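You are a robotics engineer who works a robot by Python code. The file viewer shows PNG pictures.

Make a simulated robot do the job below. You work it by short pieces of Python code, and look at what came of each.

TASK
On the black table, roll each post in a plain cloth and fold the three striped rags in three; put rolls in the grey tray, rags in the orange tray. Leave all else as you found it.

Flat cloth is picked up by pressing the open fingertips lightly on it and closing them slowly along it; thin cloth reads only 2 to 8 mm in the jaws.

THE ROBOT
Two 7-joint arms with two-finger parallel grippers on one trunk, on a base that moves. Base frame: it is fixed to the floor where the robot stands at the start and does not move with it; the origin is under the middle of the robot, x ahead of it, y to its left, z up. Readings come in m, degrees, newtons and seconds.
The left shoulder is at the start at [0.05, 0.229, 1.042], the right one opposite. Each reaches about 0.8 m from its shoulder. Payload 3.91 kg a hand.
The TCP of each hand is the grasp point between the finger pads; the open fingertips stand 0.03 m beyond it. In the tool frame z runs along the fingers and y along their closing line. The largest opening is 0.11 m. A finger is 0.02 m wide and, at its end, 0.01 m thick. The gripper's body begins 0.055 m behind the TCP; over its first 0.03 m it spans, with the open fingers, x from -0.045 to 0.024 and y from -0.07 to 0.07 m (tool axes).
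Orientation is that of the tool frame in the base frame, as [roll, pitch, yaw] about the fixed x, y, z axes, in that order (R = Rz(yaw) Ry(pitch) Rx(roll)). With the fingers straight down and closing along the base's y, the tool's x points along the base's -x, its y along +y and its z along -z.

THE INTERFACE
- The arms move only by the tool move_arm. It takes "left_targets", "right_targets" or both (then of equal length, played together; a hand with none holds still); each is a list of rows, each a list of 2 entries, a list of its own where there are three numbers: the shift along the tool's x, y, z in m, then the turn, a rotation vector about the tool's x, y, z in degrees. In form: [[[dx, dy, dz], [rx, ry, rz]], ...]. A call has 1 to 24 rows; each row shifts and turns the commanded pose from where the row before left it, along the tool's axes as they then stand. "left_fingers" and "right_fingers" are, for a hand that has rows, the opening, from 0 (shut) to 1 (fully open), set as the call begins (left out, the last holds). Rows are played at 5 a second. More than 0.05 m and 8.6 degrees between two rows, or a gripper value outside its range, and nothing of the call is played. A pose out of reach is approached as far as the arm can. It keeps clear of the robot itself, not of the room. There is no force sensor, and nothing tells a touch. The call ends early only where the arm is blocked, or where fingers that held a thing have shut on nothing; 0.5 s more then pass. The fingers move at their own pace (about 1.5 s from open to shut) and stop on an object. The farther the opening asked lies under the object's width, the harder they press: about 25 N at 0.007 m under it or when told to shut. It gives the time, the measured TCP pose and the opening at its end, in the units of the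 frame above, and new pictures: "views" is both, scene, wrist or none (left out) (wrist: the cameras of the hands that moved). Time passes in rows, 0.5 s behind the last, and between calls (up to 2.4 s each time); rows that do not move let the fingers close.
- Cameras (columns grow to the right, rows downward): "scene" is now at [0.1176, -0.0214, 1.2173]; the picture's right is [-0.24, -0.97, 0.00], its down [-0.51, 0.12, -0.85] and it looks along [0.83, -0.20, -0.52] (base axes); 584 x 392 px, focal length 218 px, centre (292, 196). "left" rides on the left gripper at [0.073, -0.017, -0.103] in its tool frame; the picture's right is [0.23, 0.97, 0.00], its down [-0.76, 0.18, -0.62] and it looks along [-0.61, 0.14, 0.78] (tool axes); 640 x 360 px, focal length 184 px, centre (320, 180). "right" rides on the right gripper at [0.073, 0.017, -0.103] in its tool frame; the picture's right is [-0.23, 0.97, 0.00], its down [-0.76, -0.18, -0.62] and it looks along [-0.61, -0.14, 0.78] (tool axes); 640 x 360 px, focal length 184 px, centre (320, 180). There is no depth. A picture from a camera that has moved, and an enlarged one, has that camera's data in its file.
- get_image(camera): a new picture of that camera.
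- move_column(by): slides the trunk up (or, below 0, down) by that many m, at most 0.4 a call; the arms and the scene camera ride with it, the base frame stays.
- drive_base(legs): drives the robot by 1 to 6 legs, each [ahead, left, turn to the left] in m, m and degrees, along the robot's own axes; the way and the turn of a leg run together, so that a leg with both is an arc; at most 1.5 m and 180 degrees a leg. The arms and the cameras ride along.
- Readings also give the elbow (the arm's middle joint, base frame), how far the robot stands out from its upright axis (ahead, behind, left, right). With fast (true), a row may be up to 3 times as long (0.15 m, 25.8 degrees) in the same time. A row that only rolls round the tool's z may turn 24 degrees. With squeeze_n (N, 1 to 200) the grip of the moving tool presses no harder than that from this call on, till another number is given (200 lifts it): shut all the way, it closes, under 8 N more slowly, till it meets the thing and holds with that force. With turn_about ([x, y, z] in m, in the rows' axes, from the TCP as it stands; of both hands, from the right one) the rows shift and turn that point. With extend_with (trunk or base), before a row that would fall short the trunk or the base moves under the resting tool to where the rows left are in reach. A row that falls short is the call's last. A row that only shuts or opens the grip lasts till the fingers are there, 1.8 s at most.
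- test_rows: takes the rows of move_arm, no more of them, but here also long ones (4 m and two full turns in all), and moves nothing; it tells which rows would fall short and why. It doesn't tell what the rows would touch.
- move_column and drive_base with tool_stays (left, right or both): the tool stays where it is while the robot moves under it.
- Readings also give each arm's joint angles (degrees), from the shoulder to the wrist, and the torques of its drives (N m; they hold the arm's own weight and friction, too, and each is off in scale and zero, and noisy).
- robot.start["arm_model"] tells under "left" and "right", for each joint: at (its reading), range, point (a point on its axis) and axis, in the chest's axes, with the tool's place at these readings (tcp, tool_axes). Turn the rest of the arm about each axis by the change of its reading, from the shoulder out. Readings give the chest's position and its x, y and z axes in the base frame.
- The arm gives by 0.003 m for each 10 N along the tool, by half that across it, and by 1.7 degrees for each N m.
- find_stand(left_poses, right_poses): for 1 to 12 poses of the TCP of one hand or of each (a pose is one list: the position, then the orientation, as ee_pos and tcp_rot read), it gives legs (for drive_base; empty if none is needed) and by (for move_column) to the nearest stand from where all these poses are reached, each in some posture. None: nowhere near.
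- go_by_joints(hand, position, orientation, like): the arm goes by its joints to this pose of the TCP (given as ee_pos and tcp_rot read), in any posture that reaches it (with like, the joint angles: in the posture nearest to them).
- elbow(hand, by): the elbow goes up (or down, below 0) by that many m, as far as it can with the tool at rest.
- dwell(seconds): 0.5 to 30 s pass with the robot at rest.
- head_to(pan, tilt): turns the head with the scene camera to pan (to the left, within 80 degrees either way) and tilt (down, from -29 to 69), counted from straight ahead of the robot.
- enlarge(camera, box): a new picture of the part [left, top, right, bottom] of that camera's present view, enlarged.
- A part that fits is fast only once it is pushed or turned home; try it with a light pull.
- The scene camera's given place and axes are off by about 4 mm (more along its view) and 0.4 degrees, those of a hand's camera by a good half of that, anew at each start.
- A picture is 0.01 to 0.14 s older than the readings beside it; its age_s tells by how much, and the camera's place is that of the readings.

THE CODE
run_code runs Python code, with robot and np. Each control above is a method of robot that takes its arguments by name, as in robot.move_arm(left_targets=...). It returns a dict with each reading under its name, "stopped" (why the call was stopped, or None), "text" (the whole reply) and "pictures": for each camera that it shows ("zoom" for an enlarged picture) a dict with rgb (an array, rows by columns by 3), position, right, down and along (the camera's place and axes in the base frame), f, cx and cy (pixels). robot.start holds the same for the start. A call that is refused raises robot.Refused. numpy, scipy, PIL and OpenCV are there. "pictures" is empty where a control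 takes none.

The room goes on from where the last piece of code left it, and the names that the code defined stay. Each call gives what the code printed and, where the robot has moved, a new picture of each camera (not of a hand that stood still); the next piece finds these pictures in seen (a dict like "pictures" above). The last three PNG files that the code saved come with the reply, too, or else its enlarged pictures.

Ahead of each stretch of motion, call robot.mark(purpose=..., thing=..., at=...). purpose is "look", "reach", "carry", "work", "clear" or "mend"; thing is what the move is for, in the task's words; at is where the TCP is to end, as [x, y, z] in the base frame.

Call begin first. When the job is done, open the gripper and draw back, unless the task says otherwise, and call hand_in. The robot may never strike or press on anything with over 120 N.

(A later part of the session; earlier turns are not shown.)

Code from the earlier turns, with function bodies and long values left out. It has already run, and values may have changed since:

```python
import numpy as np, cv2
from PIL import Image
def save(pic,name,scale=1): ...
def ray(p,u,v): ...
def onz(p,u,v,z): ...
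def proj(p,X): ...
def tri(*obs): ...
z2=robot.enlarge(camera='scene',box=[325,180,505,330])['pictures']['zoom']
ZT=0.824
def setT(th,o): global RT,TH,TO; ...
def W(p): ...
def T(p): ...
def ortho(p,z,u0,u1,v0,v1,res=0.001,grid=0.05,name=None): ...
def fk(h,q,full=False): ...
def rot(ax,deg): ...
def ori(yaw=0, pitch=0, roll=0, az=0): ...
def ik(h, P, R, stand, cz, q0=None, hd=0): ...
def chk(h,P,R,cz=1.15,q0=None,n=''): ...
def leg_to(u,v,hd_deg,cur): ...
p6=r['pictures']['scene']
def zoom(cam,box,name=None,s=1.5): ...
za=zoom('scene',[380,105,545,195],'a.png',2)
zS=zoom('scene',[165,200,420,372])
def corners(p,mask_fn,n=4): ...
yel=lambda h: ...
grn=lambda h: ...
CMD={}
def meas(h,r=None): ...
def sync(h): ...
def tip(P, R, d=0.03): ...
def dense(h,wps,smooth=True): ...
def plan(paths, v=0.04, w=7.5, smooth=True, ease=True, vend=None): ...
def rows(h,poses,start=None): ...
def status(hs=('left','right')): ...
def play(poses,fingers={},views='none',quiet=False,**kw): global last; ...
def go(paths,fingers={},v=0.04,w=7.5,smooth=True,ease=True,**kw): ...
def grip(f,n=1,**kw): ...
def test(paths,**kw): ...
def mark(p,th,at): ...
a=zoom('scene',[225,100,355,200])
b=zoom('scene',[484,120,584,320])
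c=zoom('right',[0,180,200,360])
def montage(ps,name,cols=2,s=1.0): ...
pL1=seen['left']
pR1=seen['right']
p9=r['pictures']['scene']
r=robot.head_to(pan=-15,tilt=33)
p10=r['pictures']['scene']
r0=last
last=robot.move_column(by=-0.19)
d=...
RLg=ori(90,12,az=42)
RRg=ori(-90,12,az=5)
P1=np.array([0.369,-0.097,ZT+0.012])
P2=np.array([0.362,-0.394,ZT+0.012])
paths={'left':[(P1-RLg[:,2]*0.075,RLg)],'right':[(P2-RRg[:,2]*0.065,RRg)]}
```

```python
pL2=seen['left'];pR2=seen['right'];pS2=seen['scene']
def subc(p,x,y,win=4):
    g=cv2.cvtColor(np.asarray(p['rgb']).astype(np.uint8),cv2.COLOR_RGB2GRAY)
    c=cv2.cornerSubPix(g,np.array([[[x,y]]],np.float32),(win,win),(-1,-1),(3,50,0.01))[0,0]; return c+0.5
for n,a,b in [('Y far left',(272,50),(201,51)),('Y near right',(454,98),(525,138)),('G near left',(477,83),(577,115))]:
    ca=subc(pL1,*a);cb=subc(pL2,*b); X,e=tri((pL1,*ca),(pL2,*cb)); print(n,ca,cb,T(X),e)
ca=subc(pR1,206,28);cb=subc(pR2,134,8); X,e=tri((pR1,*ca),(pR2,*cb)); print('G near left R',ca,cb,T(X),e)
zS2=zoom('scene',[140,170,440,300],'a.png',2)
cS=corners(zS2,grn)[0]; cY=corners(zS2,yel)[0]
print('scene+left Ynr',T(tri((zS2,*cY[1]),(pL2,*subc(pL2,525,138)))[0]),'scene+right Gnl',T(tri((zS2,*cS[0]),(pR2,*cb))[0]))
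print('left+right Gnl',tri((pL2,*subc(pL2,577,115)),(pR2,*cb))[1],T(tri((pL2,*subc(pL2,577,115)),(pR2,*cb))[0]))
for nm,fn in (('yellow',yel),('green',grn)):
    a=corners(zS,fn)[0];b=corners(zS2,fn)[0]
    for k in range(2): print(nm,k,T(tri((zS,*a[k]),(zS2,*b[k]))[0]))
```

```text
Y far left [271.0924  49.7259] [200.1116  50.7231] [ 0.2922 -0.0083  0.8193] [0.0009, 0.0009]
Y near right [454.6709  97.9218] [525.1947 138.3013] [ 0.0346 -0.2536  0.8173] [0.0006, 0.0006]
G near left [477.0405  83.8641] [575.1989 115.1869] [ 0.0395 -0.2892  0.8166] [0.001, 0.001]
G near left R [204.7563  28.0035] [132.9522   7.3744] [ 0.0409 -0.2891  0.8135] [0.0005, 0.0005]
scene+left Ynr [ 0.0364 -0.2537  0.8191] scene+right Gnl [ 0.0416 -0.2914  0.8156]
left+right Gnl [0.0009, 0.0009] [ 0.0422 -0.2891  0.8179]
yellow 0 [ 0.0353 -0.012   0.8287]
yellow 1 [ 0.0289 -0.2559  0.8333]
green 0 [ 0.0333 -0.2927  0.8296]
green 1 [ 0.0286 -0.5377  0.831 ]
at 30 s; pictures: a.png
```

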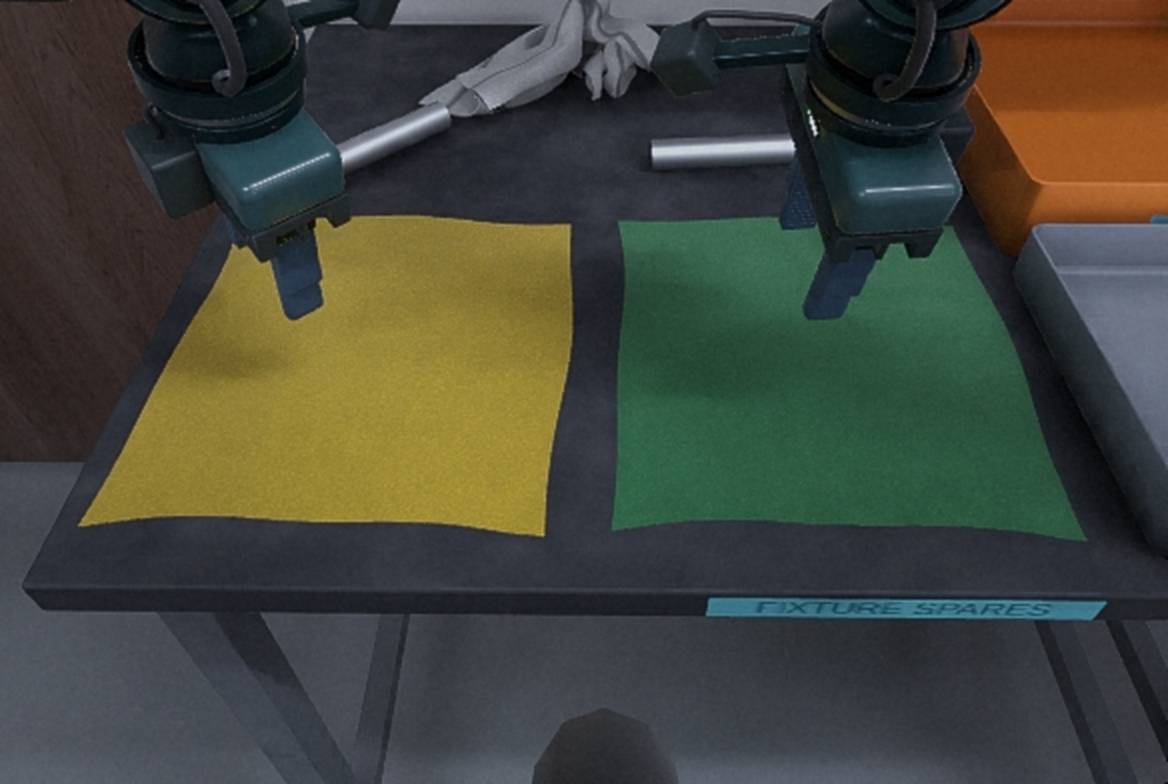

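```python
ZT=0.818
P1=np.array([0.373,-0.096,ZT+0.012]); P2=np.array([0.366,-0.394,ZT+0.012])
mark('reach','the posts',P2+[0,0,0.024])
go({'left':[(P1-RLg[:,2]*0.07,RLg)],'right':[(P2-RRg[:,2]*0.07,RRg)]},views='both')
pL3=last['pictures']['left'];pR3=last['pictures']['right']
a=zoom('left',[170,0,470,200]);b=zoom('right',[170,0,470,200])
def draw(p,pts,col=(255,0,0)):
    im=np.ascontiguousarray(np.asarray(p['rgb']).astype(np.uint8)).copy()
    for x,y in proj(p,W(np.array(pts))): cv2.drawMarker(im,(int(x),int(y)),col,cv2.MARKER_CROSS,9,1)
    return im
def tips(h,w=None):
    P,R=meas(h); w=last[h+'_grip_width'] if w is None else w
    return [P+R@[x,y,0.03] for x in(-0.01,0.01) for y in (-w/2,w/2)]
montage([draw(a,tips('left')+[P1]),draw(b,tips('right')+[P2])],'a.png',s=1.2)
ortho(a,ZT+0.012,0.28,0.46,-0.2,0.0,res=0.0003,grid=0.02,name='b.png');ortho(b,ZT+0.012,0.28,0.46,-0.5,-0.3,res=0.0003,grid=0.02,name='c.png');
```

```text
left tcp [ 0.362  -0.1066  0.8985] err mm [-0.2 -0.9  0. ] deg [-0.1  0.2 -0.3] w 0.0498 q [95, 7, -106, 32, -85, 81, -24] elb [ 0.05 -0.03  1.1 ]
right tcp [ 0.3504 -0.3949  0.8988] err mm [-1.1  0.4  0.3] deg [-0.1  0.1  0.2] w 0.0505 q [101, 9, -119, 45, -68, 69, -62] elb [ 0.05 -0.54  1.13]
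t 32.2 chest z 1.0829 stopped None
at 32 s; pictures: scene, right, left, a.png, b.png, c.png
```

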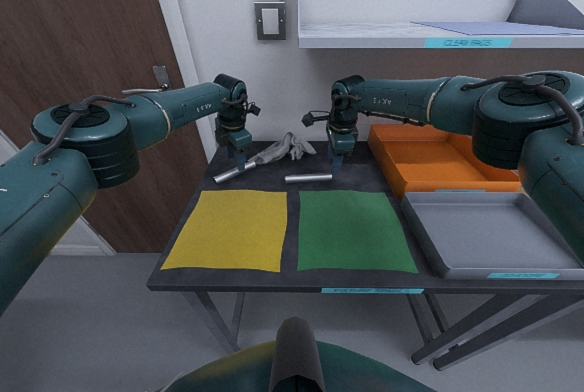

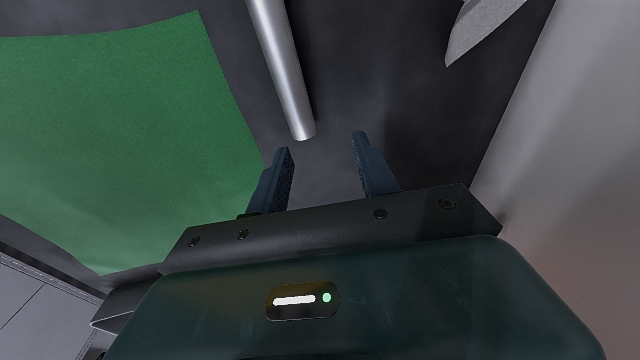

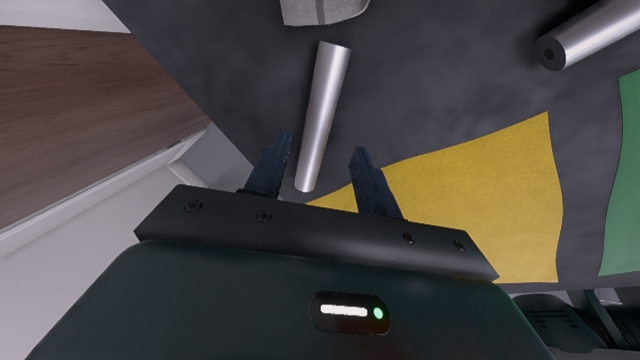

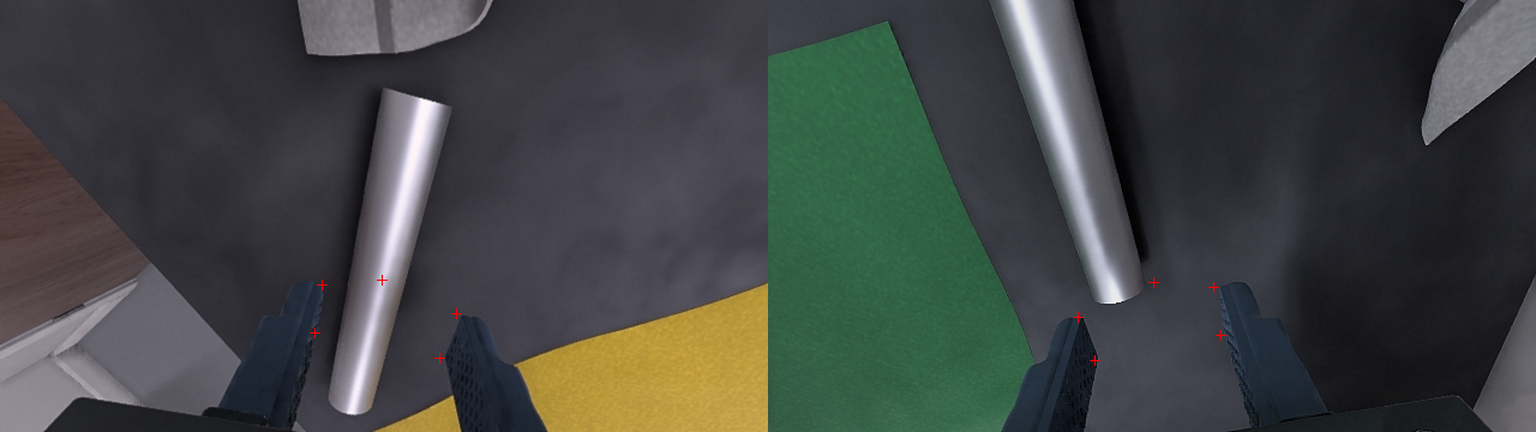

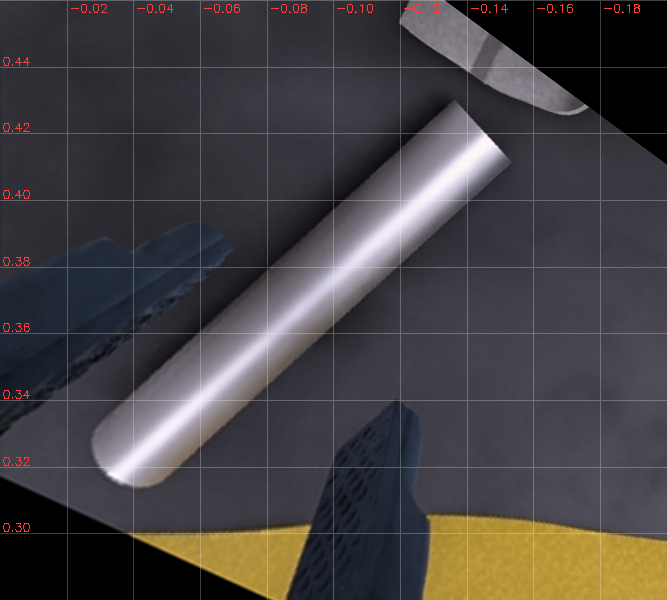

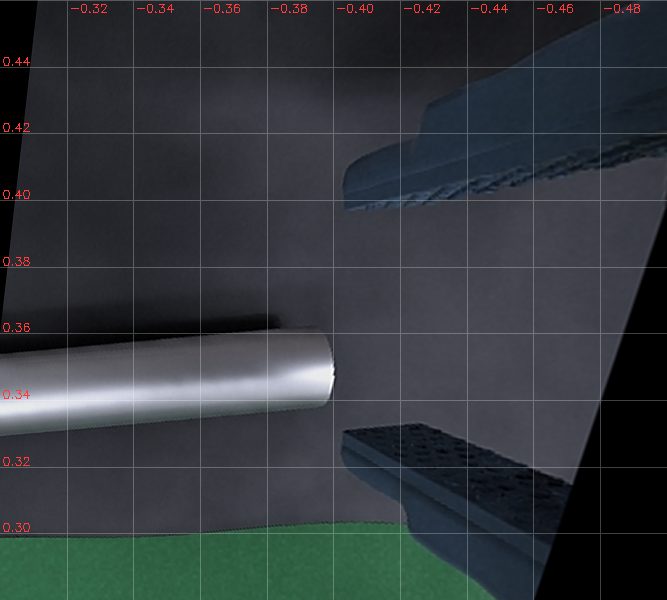

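```python
pR4=robot.get_image(camera='right')['pictures']['right']; pS4=robot.get_image(camera='scene')['pictures']['scene']
zs=zoom('scene',[200,120,380,200],'a.png',2)
o1=ortho(pR4,ZT+0.012,0.28,0.44,-0.44,-0.22,res=0.0004,grid=0.02,name='b.png');o2=ortho(pL3,ZT+0.012,0.28,0.44,-0.44,-0.22,res=0.0004,grid=0.02,name='c.png');o3=ortho(zs,ZT+0.012,0.28,0.44,-0.44,-0.22,res=0.0004,grid=0.02,name='d.png')
montage([np.array(Image.open(n)) for n in('b.png','c.png','d.png')],'b.png',cols=3)
import os; os.remove('c.png'); os.remove('d.png')
```

```text
at 32 s; pictures: a.png, b.png
```

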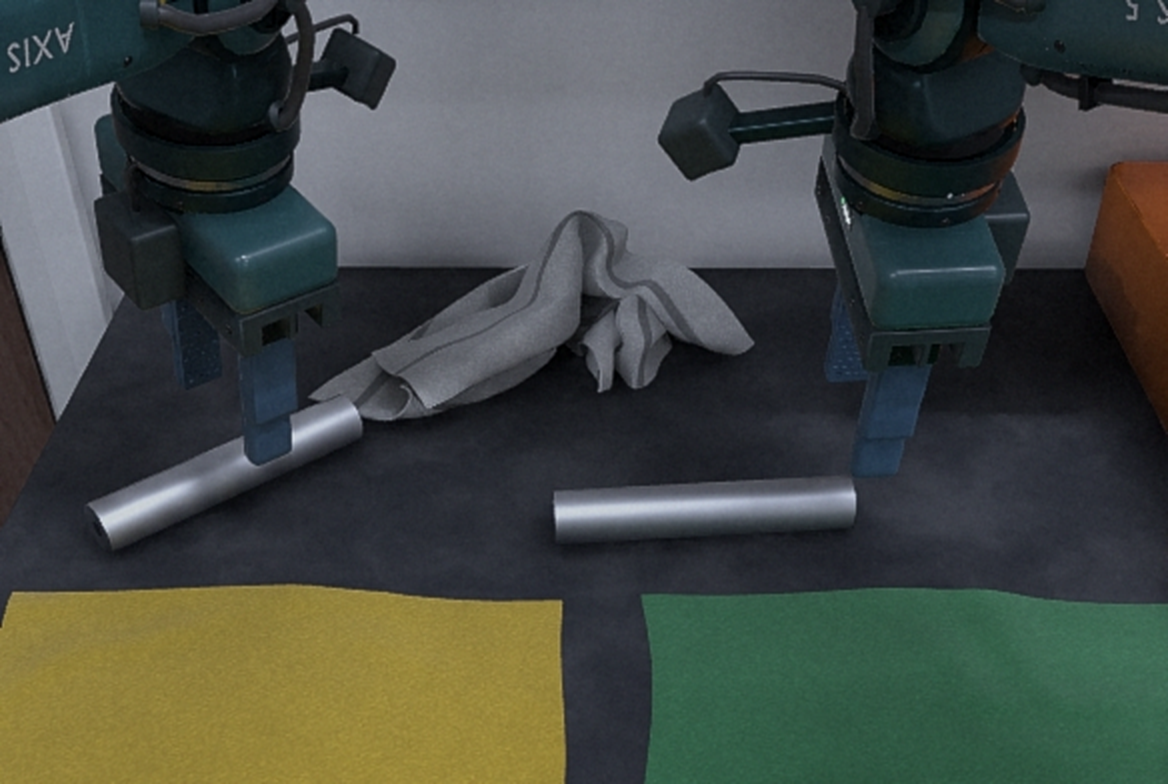

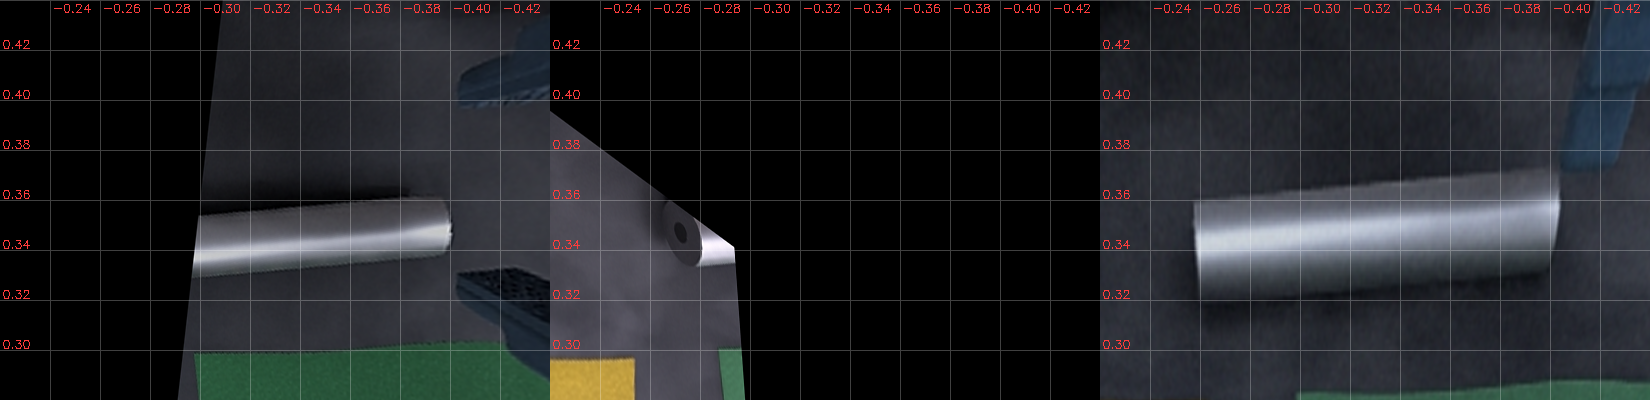

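```python
P1=np.array([0.373,-0.0935,ZT+0.012]); P2=np.array([0.345,-0.326,ZT+0.012])
paths={'left':[(P1-RLg[:,2]*0.055,RLg),(P1-RLg[:,2]*0.026,RLg)],'right':[(P2-RRg[:,2]*0.056,RRg),(P2-RRg[:,2]*0.026,RRg)]}
test(paths)
mark('reach','the posts',P2-RRg[:,2]*0.026)
go(paths,{'left':0.042,'right':0.042},v=[0.03,0.015])
grip({'left':0.014,'right':0.014},views='both')
a=zoom('left',[220,20,420,220]);b=zoom('right',[220,20,420,220]);montage([a,b],'a.png',s=1.2)
```

```text
4 rows: every row is in reach
left tcp [ 0.3685 -0.0976  0.8565] err mm [-0.5 -0.5  1.1] deg [-0.1  0.1 -0.2] w 0.0418 q [90, 5, -107, 25, -86, 77, -27] elb [ 0.05 -0.04  1.08]
right tcp [ 0.3397 -0.3259  0.856 ] err mm [0.1 0.6 0.6] deg [-0.1 -0.   0.2] w 0.0425 q [96, 0, -119, 40, -70, 66, -57] elb [ 0.05 -0.49  1.1 ]
t 34.0 chest z 1.0829 stopped None
left tcp [ 0.3686 -0.0975  0.8566] err mm [-0.4 -0.3  1.2] deg [-0.  -0.  -0.2] w 0.0243 q [90, 5, -107, 25, -86, 77, -27] elb [ 0.05 -0.04  1.08]
right tcp [ 0.3397 -0.3259  0.856 ] err mm [0.1 0.6 0.6] deg [-0.2 -0.   0.2] w 0.0243 q [96, 0, -119, 40, -70, 66, -57] elb [ 0.05 -0.49  1.1 ]
t 34.7 chest z 1.0828 stopped None
at 35 s; pictures: scene, right, left, a.png
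```

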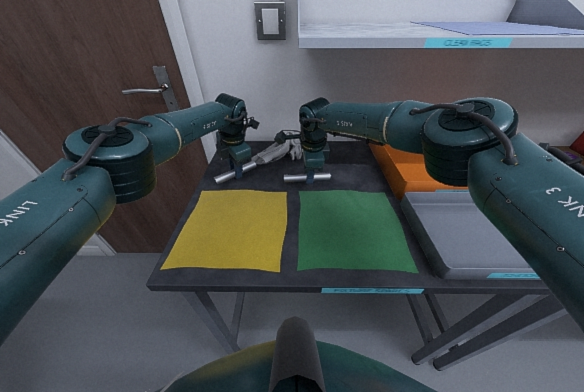

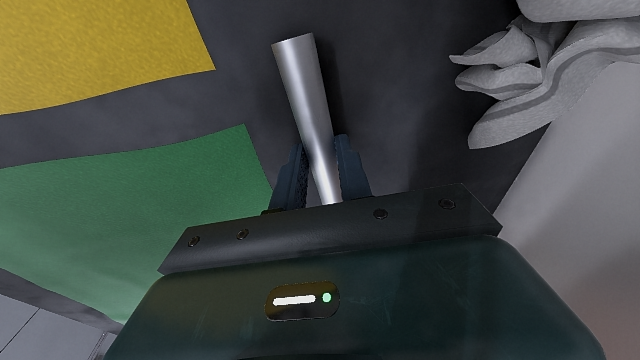

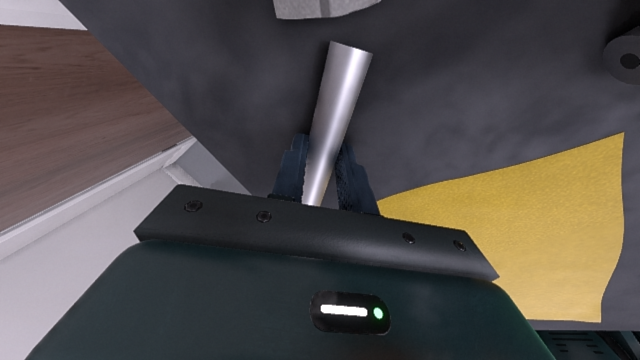

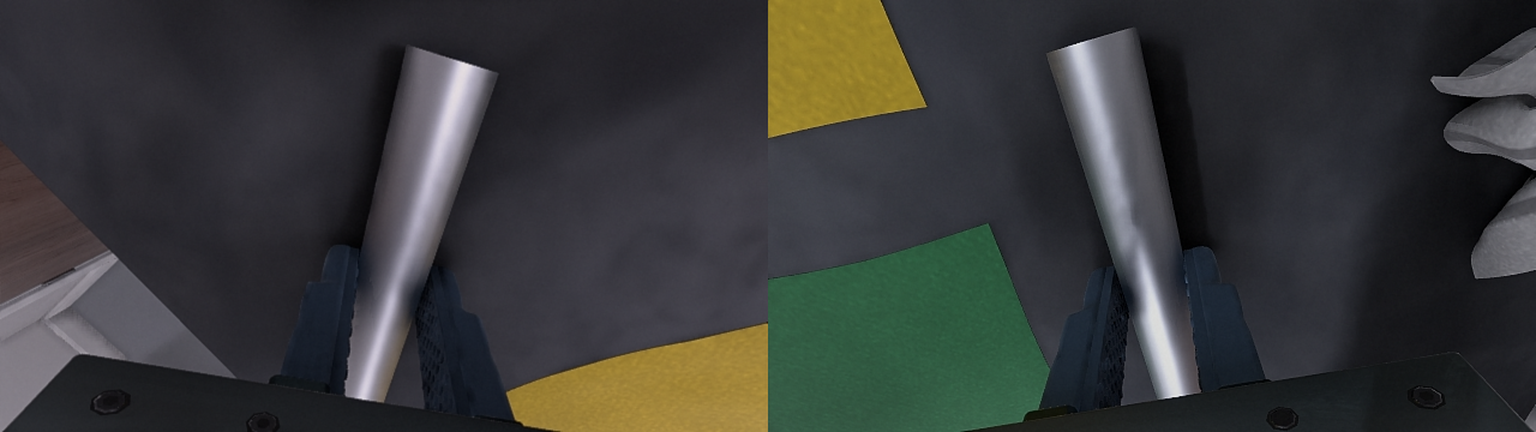

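```python
for h,p,c in (('left',a,[(407/1.2,45/1.2),(499/1.2,73/1.2)]),('right',b,[(278/1.2,54/1.2),(370/1.2,27/1.2)])):
    o,d1=ray(p,*c[0]);_,d2=ray(p,*c[1]); ang=np.arccos(d1@d2); m=(d1+d2)/np.linalg.norm(d1+d2)
    X=T(o+m*0.0125/np.sin(ang/2)); P,R=meas(h); print(h,'end centre',X,'in tool',R.T@(X-P))
RL=ori(90,12,az=-1); RR=ori(-90,12,az=-1)
Q1=np.array([0.131,-0.130,ZT+0.0135]);Q2=np.array([0.131,-0.416,ZT+0.0135])
up=np.array([0,0,1.])
pl=[(CMD['left'][0]+[-0.015,0,0.03],RLg),(Q1-RL[:,2]*0.026+[0.03,0,0.03],RL),(Q1-RL[:,2]*0.026+up*0.008,RL)]
pr=[(CMD['right'][0]+[-0.015,-0.01,0.03],RRg),(Q2-RR[:,2]*0.026+[0.03,0,0.03],RR),(Q2-RR[:,2]*0.026+up*0.008,RR)]
test({'left':pl,'right':pr})
mark('carry','the posts onto the plain cloths',Q2-RR[:,2]*0.026)
go({'left':pl,'right':pr},v=[0.02,0.035,0.02],views='both')
a=zoom('left',[220,20,420,220]);b=zoom('right',[220,20,420,220]);montage([a,b],'a.png',s=1.2)
```

```text
left end centre [ 0.4175 -0.1476  0.8307] in tool [0.07   0.0024 0.026 ]
right end centre [ 0.3403 -0.2514  0.8265] in tool [0.0742 0.0011 0.0301]
9 rows: every row is in reach
left tcp [ 0.1256 -0.1304  0.8661] err mm [ 0.  -0.5  1.2] deg [-0.1  0.3  0.1] w 0.0243 q [104, 41, -112, 116, -98, 70, -15] elb [-0.02  0.14  1.14]
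right tcp [ 0.1251 -0.4154  0.8662] err mm [-0.5  0.5  1.3] deg [-0.1  0.1  0.2] w 0.0243 q [116, 33, -126, 116, -92, 60, -9] elb [-0.01 -0.67  1.19]
t 37.3 chest z 1.0819 stopped None
at 37 s; pictures: scene, right, left, a.png
```

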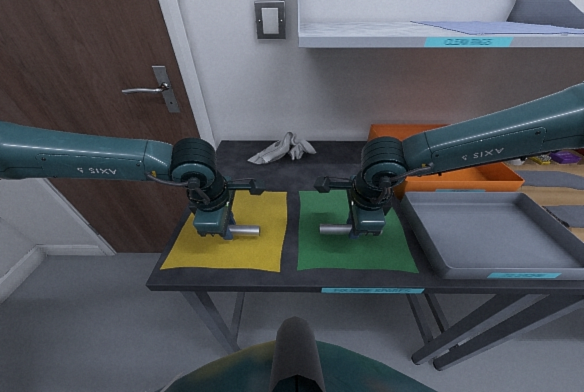

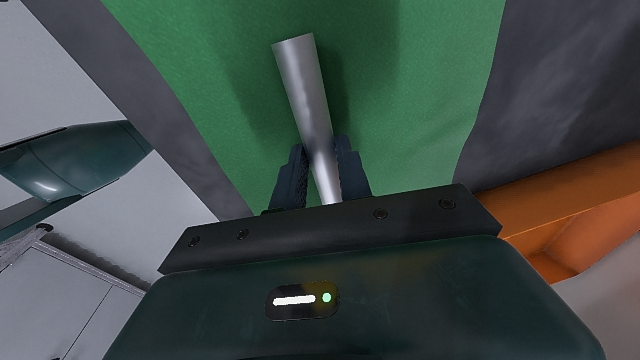

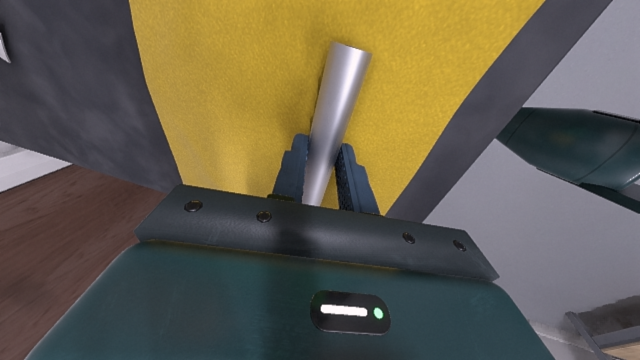

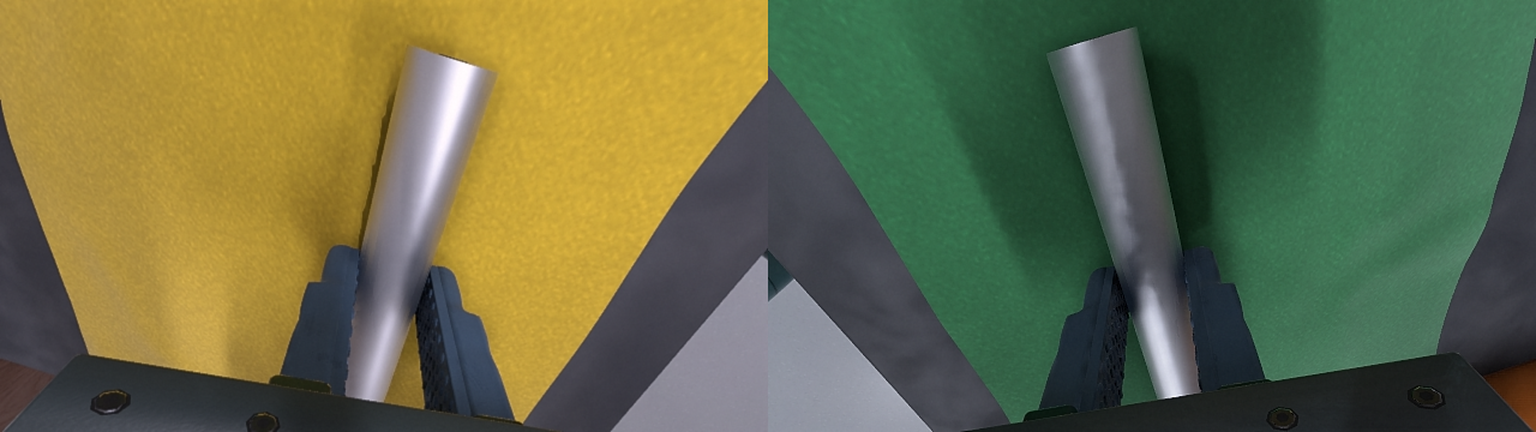

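```python
def shift(h,d,R=None): return (CMD[h][0]+np.array(d,float),CMD[h][1] if R is None else R)
def fz(h,r=None):
    r=r or last
    p,A,pts,ax=fk(h,r[h+'_joint angles'],True)
    J=np.cross(ax,p-pts); return J
def force(h,r0,r1):
    # change of the force that the tool exerts (chest axes), from torque change
    J=fz(h,r1)[:6]; dt=(np.array(r1[h+'_joint torques'])-np.array(r0[h+'_joint torques']))[:6]
    return np.linalg.lstsq(J,dt,rcond=None)[0]
ra=last
go({'left':[shift('left',[0,0,-0.0085])],'right':[shift('right',[0,0,-0.0085])]},v=0.005)
for h in CMD: print(h,force(h,ra,last),last[h+'_joint torques'])
rb=last
go({'left':[shift('left',[0,0,-0.003])],'right':[shift('right',[0,0,-0.003])]},v=0.005)
for h in CMD: print(h,force(h,ra,last),last[h+'_joint torques'])
```

```text
left tcp [ 0.1255 -0.1303  0.8578] err mm [-0.1 -0.4  1.4] deg [0.  0.2 0.1] w 0.0243 q [103, 41, -113, 116, -99, 70, -15] elb [-0.02  0.14  1.13]
right tcp [ 0.1251 -0.415   0.8574] err mm [-0.5  0.9  1. ] deg [-0.1  0.1  0.2] w 0.0243 q [115, 33, -127, 116, -93, 59, -8] elb [-0.01 -0.66  1.18]
t 38.9 chest z 1.0819 stopped None
left [-0.6923  0.0944  0.1863] [11.28, 0.36, 7.06, 0.44, -0.27, 0.01, -0.1]
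right [-1.4712 -2.024   1.5632] [12.13, -0.45, 5.44, -1.01, -0.26, -0.11, 0.09]
left tcp [ 0.1256 -0.13    0.8561] err mm [-0.  -0.1  2.7] deg [0.  0.2 0.1] w 0.0243 q [103, 41, -113, 116, -99, 70, -14] elb [-0.02  0.14  1.13]
right tcp [ 0.1255 -0.416   0.8566] err mm [-0.1 -0.1  3.2] deg [-0.1 -0.1  0.2] w 0.0243 q [115, 33, -127, 116, -93, 59, -8] elb [-0.01 -0.66  1.18]
t 39.3 chest z 1.082 stopped None
left [ 1.8044 -1.8976 -5.3267] [9.83, -0.56, 6.05, -0.12, -0.28, 0.01, -0.12]
right [ 0.4016 -0.3301 -5.9025] [9.76, -1.4, 4.0, -1.12, -0.13, -0.06, 0.14]
at 39 s; pictures: scene, right, left
```

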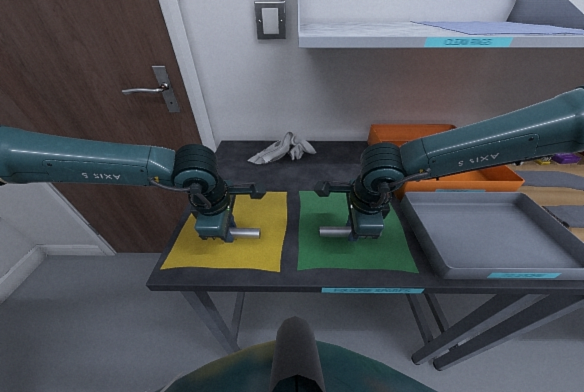

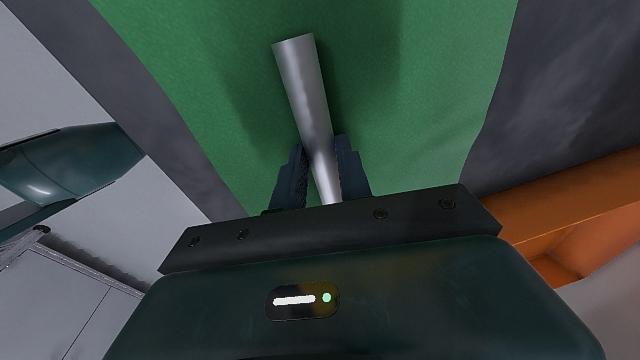

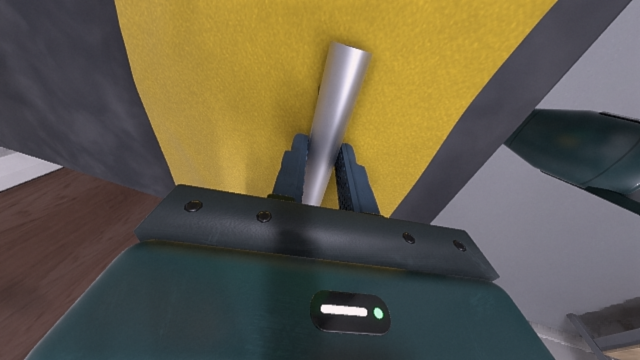

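```python
for h in CMD: CMD[h]=(CMD[h][0]+[0,0,0.0012],CMD[h][1])
RLp=ori(90,0,-10); RRp=ori(-90,0,10)
print(RLp[:,2],RRp[:,2])
pl=[shift('left',[-0.002,0,0.012]),shift('left',[-0.006,-0.005,0.04]),(tip([0.058,-0.314,ZT+0.02],RLp),RLp)]
pr=[shift('right',[-0.002,0,0.012]),shift('right',[-0.006,-0.005,0.04]),(tip([0.054,-0.516,ZT+0.02],RRp),RRp)]
test({'left':pl,'right':pr})
mark('clear','the posts',pr[1][0])
play({h:[shift(h,[0,0,0.0012]),shift(h,[0,0,0.0015])] for h in CMD},{'left':0.036,'right':0.036})
mark('reach','the near edge of the green cloth',pr[2][0])
go({'left':pl,'right':pr},v=[0.015,0.025,0.04],views='both')
pL=last['pictures']['left'];pR=last['pictures']['right']
a=zoom('left',[200,0,440,200]);b=zoom('right',[200,0,440,200]);montage([draw(a,tips('left')),draw(b,tips('right'))],'a.png',s=1.2)
ortho(pL,ZT,0.0,0.18,-0.44,-0.24,res=0.0003,grid=0.02,name='b.png');ortho(pR,ZT,0.0,0.18,-0.6,-0.4,res=0.0003,grid=0.02,name='c.png');
```

```text
[ 0.     -0.1736 -0.9848] [ 0.      0.1736 -0.9848]
8 rows: every row is in reach
left tcp [ 0.1256 -0.1303  0.8558] err mm [ 0.  -0.4 -0.3] deg [0.1 0.2 0.1] w 0.0362 q [103, 41, -113, 116, -99, 70, -14] elb [-0.02  0.14  1.13]
right tcp [ 0.1254 -0.4158  0.8553] err mm [-0.2  0.1 -0.8] deg [-0.2 -0.1 -0.2] w 0.0362 q [115, 33, -127, 116, -94, 59, -8] elb [-0.01 -0.66  1.18]
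t 39.8 chest z 1.0821 stopped None
left tcp [ 0.0574 -0.3094  0.8678] err mm [-0.6 -0.6  0.3] deg [-0.   0.   0.2] w 0.0362 q [99, 16, -104, 109, -86, 66, 1] elb [0.04 0.02 1.12]
right tcp [ 0.0534 -0.5208  0.8681] err mm [-0.6  0.4  0.6] deg [ 0.1  0.  -0. ] w 0.0362 q [114, 66, -123, 126, -83, 68, -35] elb [-0.12 -0.79  1.13]
t 42.2 chest z 1.0822 stopped None
at 42 s; pictures: scene, right, left, a.png, b.png, c.png
```

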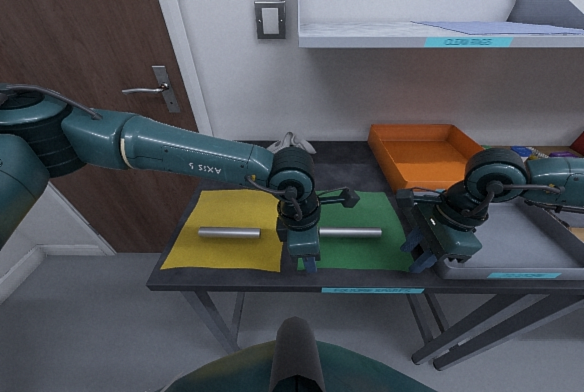

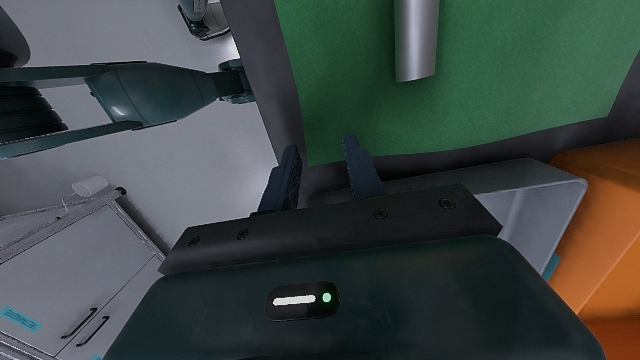

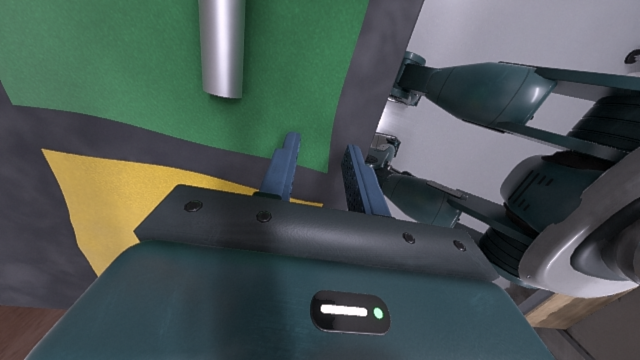

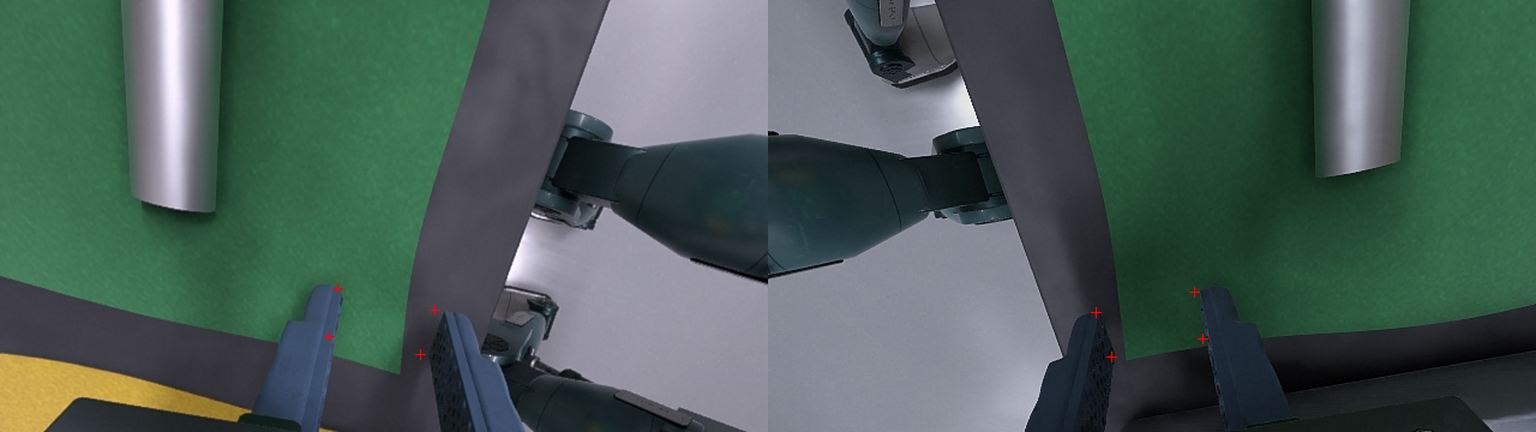

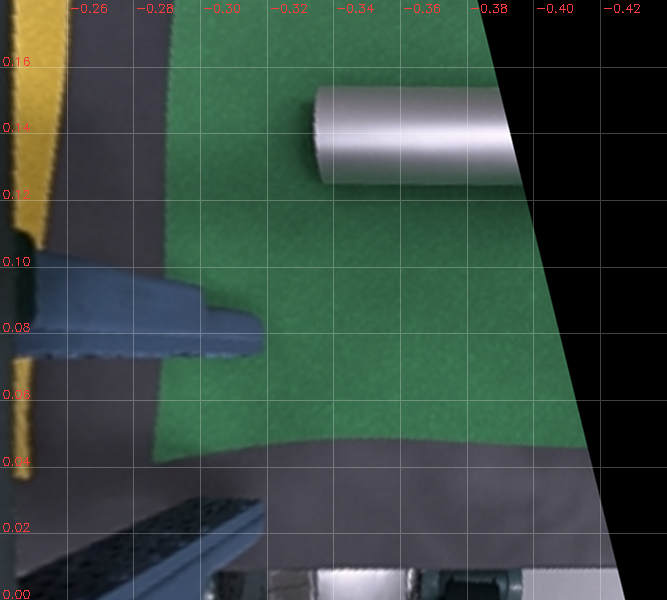

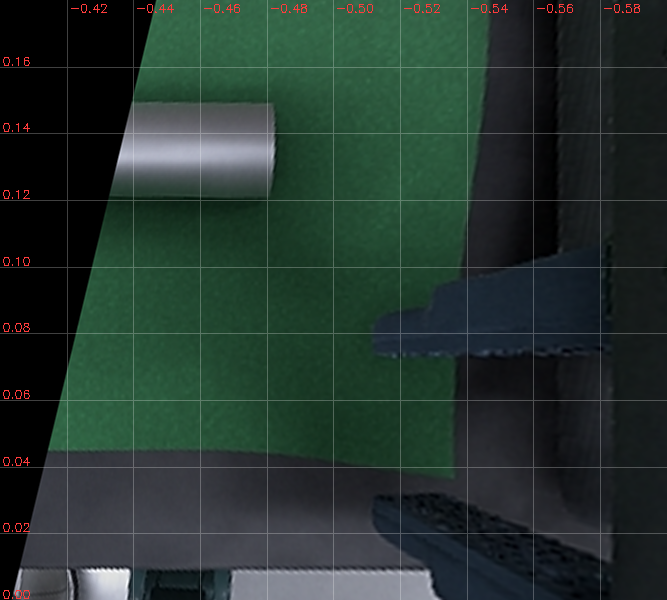

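```python
zfloor=zoom('right',[50,160,140,225],'a.png',1)
def press(targets,fingers={},want=0.0014,v=0.012,pre=None,maxit=4):
    # targets {h:(tip position,R)}; goes there, then adjusts height until the arm gives by 'want'
    ra=last
    paths={h:(pre[h] if pre else [])+[(tip(P,R),R)] for h,(P,R) in targets.items()}
    go(paths,fingers,v=v,quiet=True)
    for it in range(maxit):
        e={h:meas(h)[0][2]-CMD[h][0][2] for h in targets}
        print({h:(round(e[h]*1000,1),np.round(force(h,ra,last),1).tolist(),round(float((meas(h)[0]+meas(h)[1][:,2]*0.03)[2]),4)) for h in targets})
        d={h:(0 if want-0.0004<e[h]<want+0.0012 else (-0.002 if e[h]<0.0007 else e[h]-want)) for h in targets}
        if not any(d.values()): break
        play({h:[shift(h,[0,0,d[h]])] for h in targets},quiet=True)
mark('reach','the near edge of the green cloth',tip([0.067,-0.514,ZT],RRp))
press({'left':([0.071,-0.315,0.8185],RLp),'right':([0.066,-0.514,0.8180],RRp)},{'left':0.03,'right':0.03},want=0.0017)
status()
```

```text
{'left': (np.float64(3.4), [2.8, -2.0, -9.9], 0.8219), 'right': (np.float64(3.3), [2.0, 1.0, -8.4], 0.8213)}
{'left': (np.float64(1.8), [1.4, -2.5, -6.6], 0.822), 'right': (np.float64(1.8), [-1.2, -1.7, -2.2], 0.8214)}
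left tcp [ 0.0693 -0.3107  0.8515] err mm [-1.7 -0.9  1.8] deg [-0.1  0.2  0.3] w 0.0302 q [97, 15, -105, 105, -87, 66, -1] elb [0.04 0.01 1.11]
right tcp [ 0.0656 -0.5191  0.8509] err mm [-0.4  0.1  1.8] deg [0.  0.1 0. ] w 0.0302 q [110, 64, -123, 123, -84, 65, -36] elb [-0.11 -0.78  1.12]
t 43.8 chest z 1.082 stopped None
at 44 s; pictures: scene, right, left, a.png
```

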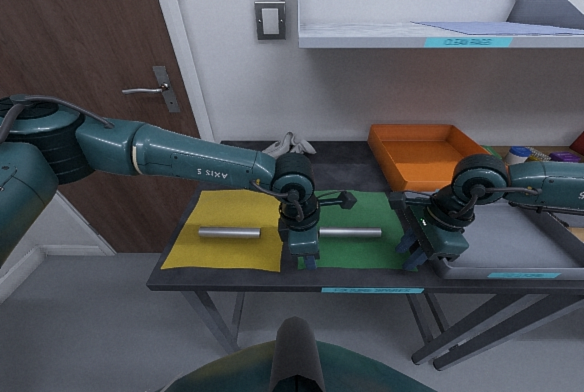

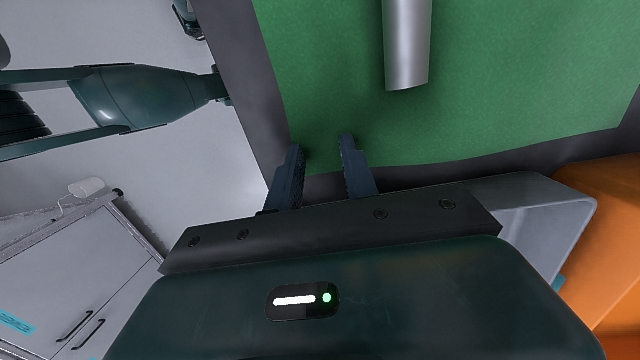

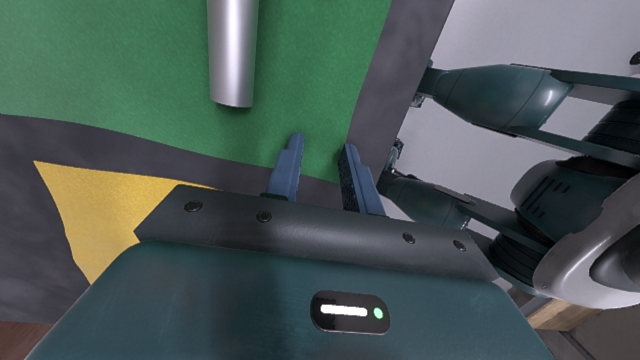

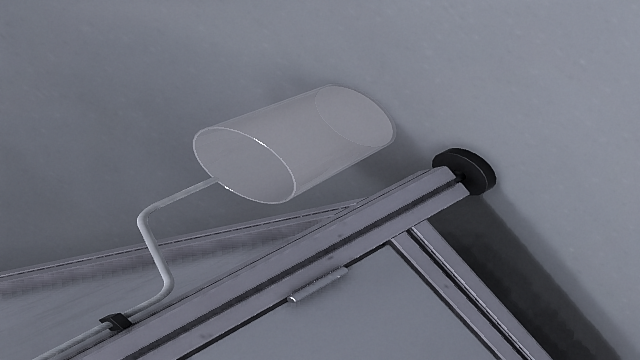

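```python
ZT=0.8195
mark('work','the near edge of the green cloth',tip([0.08,-0.514,ZT],RRp))
ps={h:[shift(h,[d,0,0]) for d in (0.004,0.008,0.011,0.012,0.012,0.012)] for h in CMD}
play(ps,{'left':0,'right':0},squeeze_n=7)
a=zoom('left',[230,80,410,200]);b=zoom('right',[230,80,410,200]);c=zoom('scene',[270,190,450,290]);montage([a,b,c],'a.png',s=1.2)
```

```text
left tcp [ 0.0829 -0.3108  0.8513] err mm [-0.1 -1.   1.6] deg [-0.1  0.2 -0.2] w 0.0057 q [96, 15, -105, 103, -86, 66, -5] elb [0.04 0.01 1.11]
right tcp [ 0.0771 -0.5184  0.8507] err mm [-0.9  0.8  1.6] deg [-0.2 -0.   0.2] w 0.0105 q [110, 62, -122, 120, -83, 65, -37] elb [-0.1  -0.78  1.13]
t 45.5 chest z 1.0821 stopped None
at 46 s; pictures: scene, right, left, a.png
```

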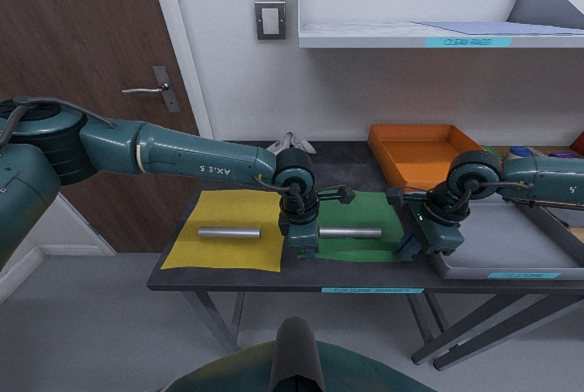

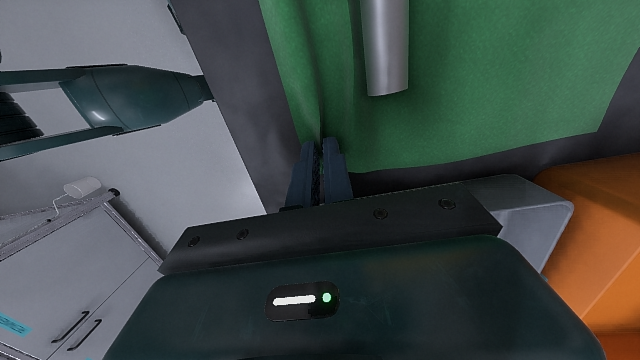

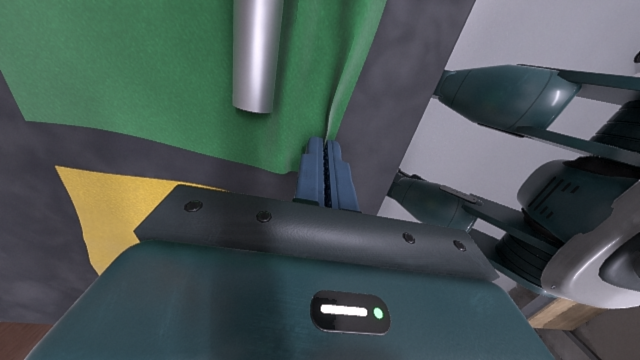

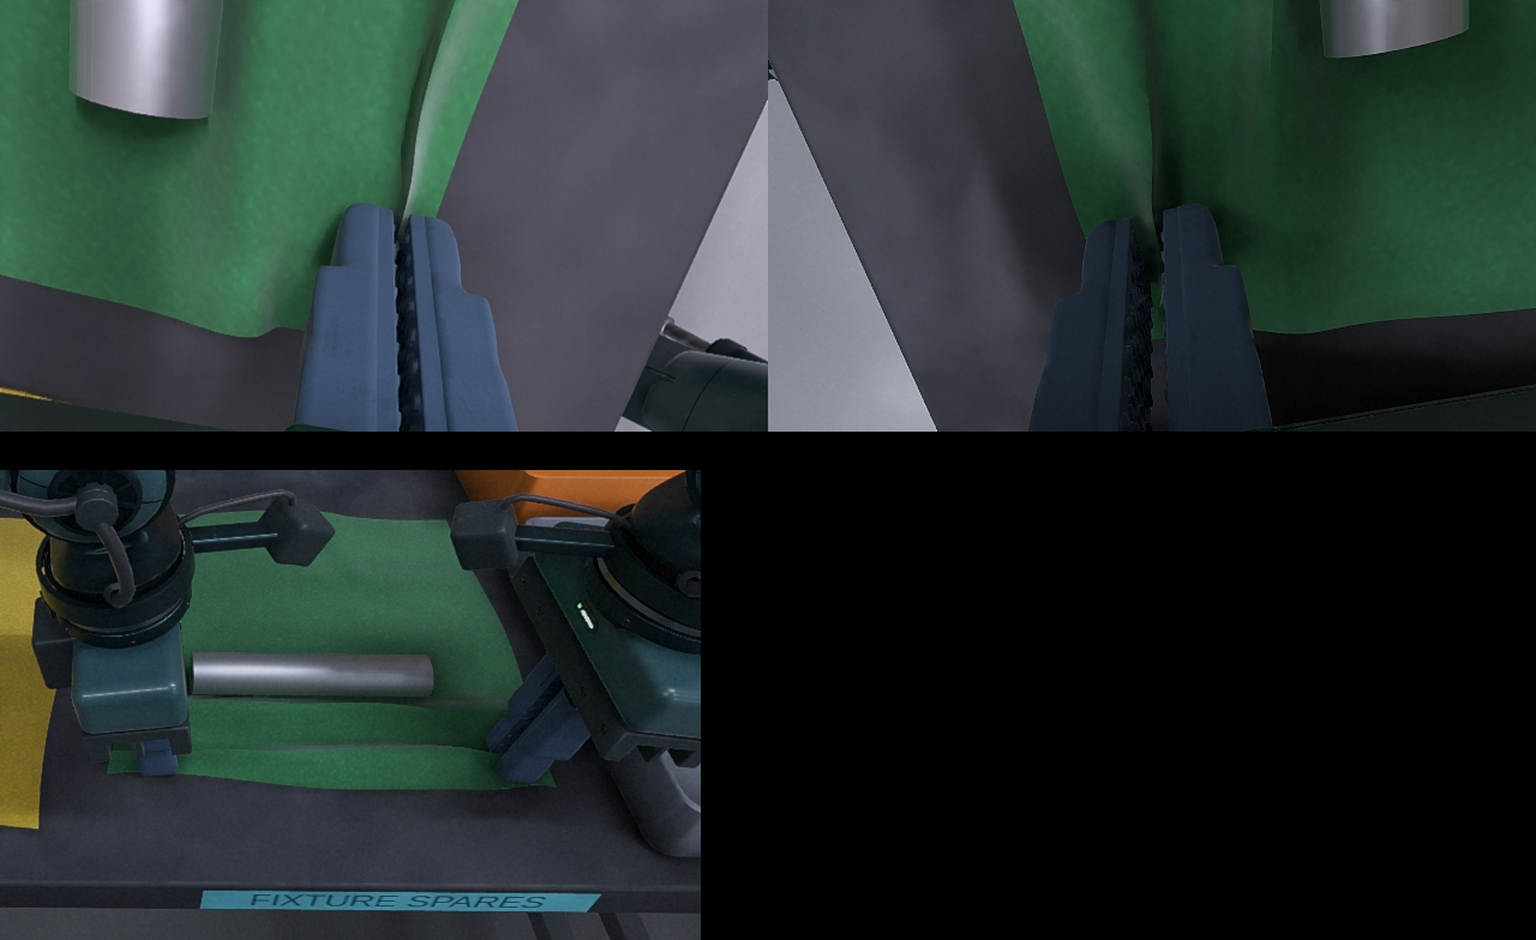

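```python
# tray corners from the high and the low scene view
def f2(p,x,y): return (p,x,y)
for n,A,B in [('grey near left rim',(p6,836/2,702/2),(pS2,441,268)),('grey far left rim',(p6,776/2,543/2),(pS2,405,193)),('grey near right',(p6,1100/2,702/2),(z2,822/2,637/2)),('grey far right',(p6,968/2,542/2),(z2,697/2,368/2)),
  ('orange near left',(p6,774/2,522/2),(z2,262/2,267/2)),('orange near right',(p6,969/2,521/2),(z2,698/2,326/2)),('orange far left',(p6,719/2,395/2),(z2,260/2,59/2))]:
    X,e=tri(A,B); print(n,T(X),e)
print('grey near left',T(tri((p6,836/2,702/2),(z2,260/2,538/2))[0]),'far left',T(tri((p6,776/2,543/2),(z2,258/2,309/2))[0]))
for n,(x,y) in [('nl',(293,517)),('nr',(1083,529)),('fl',(37,238))]: print('blue rag',n,T(onz(za,x/2,y/2,1.187)))
print('shelf edge',T(onz(za,400,270,1.187)))
```

```text
grey near left rim [ 0.0232 -0.5704  0.857 ] [0.0044, 0.0044]
grey far left rim [ 0.2238 -0.5692  0.875 ] [0.0024, 0.0024]
grey near right [ 0.0222 -0.8793  0.8609] [0.0027, 0.0027]
grey far right [ 0.2397 -0.8833  0.8597] [0.0026, 0.0026]
orange near left [ 0.2516 -0.5756  0.889 ] [0.0011, 0.0011]
orange near right [ 0.2569 -0.8824  0.8863] [0.0006, 0.0006]
orange far left [ 0.6058 -0.5798  0.8813] [0.002, 0.002]
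grey near left [ 0.0201 -0.5736  0.8611] far left [ 0.2288 -0.5758  0.867 ]
blue rag nl [ 0.301  -0.6046  1.187 ]
blue rag nr [ 0.2933 -0.8767  1.187 ]
blue rag fl [ 0.6139 -0.6217  1.187 ]
shelf edge [ 0.2847 -0.7716  1.187 ]
at 46 s; pictures: none, as the robot has not moved
```

```python
def tipnow(h): return CMD[h][0]+CMD[h][1][:,2]*0.03
vL=tipnow('left')[1]; vR=tipnow('right')[1]
arc=[(0.085,0.832,0),(0.096,0.852,-4),(0.118,0.864,-11),(0.139,0.858,-19),(0.151,0.845,-25)]
pl=[];pr=[]
for k,(u,z,pt) in enumerate(arc):
    ro=10-3*(k+1)/len(arc)
    R=ori(90,pt,-ro); pl.append((tip([u,vL+0.0006*k,z],R),R))
    R=ori(-90,pt,ro); pr.append((tip([u-0.002,vR-0.0006*k,z],R),R))
test({'left':pl,'right':pr})
mark('work','the green cloth over the post',pr[-1][0])
play({h:[shift(h,[0,0,0.0012])]*2 for h in CMD},{'left':0,'right':0},squeeze_n=25)
go({'left':pl,'right':pr},v=0.012,w=4)
a=zoom('left',[200,20,470,200]);b=zoom('right',[170,20,440,200]);c=zoom('scene',[270,170,450,290]);montage([a,b,c],'a.png',s=1.2)
```

```text
5 rows: every row is in reach
left tcp [ 0.0827 -0.3105  0.8513] err mm [-0.3 -0.7  0.4] deg [-0.1  0.1 -0.1] w 0.002 q [96, 15, -105, 103, -86, 66, -4] elb [0.04 0.01 1.11]
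right tcp [ 0.0775 -0.5183  0.8508] err mm [-0.5  0.9  0.5] deg [-0.2 -0.1  0.2] w 0.0018 q [110, 62, -122, 120, -83, 65, -37] elb [-0.1  -0.78  1.13]
t 46.2 chest z 1.0819 stopped None
left tcp [ 0.1632 -0.3107  0.8724] err mm [-0.5 -1.4  0.4] deg [-0.5  0.3 -0. ] w 0.002 q [90, 2, -98, 56, -62, 93, -39] elb [ 0.05 -0.06  1.08]
right tcp [ 0.1609 -0.5178  0.8726] err mm [-0.8  1.9  0.6] deg [0.3 0.2 0.2] w 0.0018 q [102, 39, -118, 78, -56, 90, -60] elb [-0.01 -0.69  1.13]
t 48.9 chest z 1.0818 stopped None
at 49 s; pictures: scene, right, left, a.png
```

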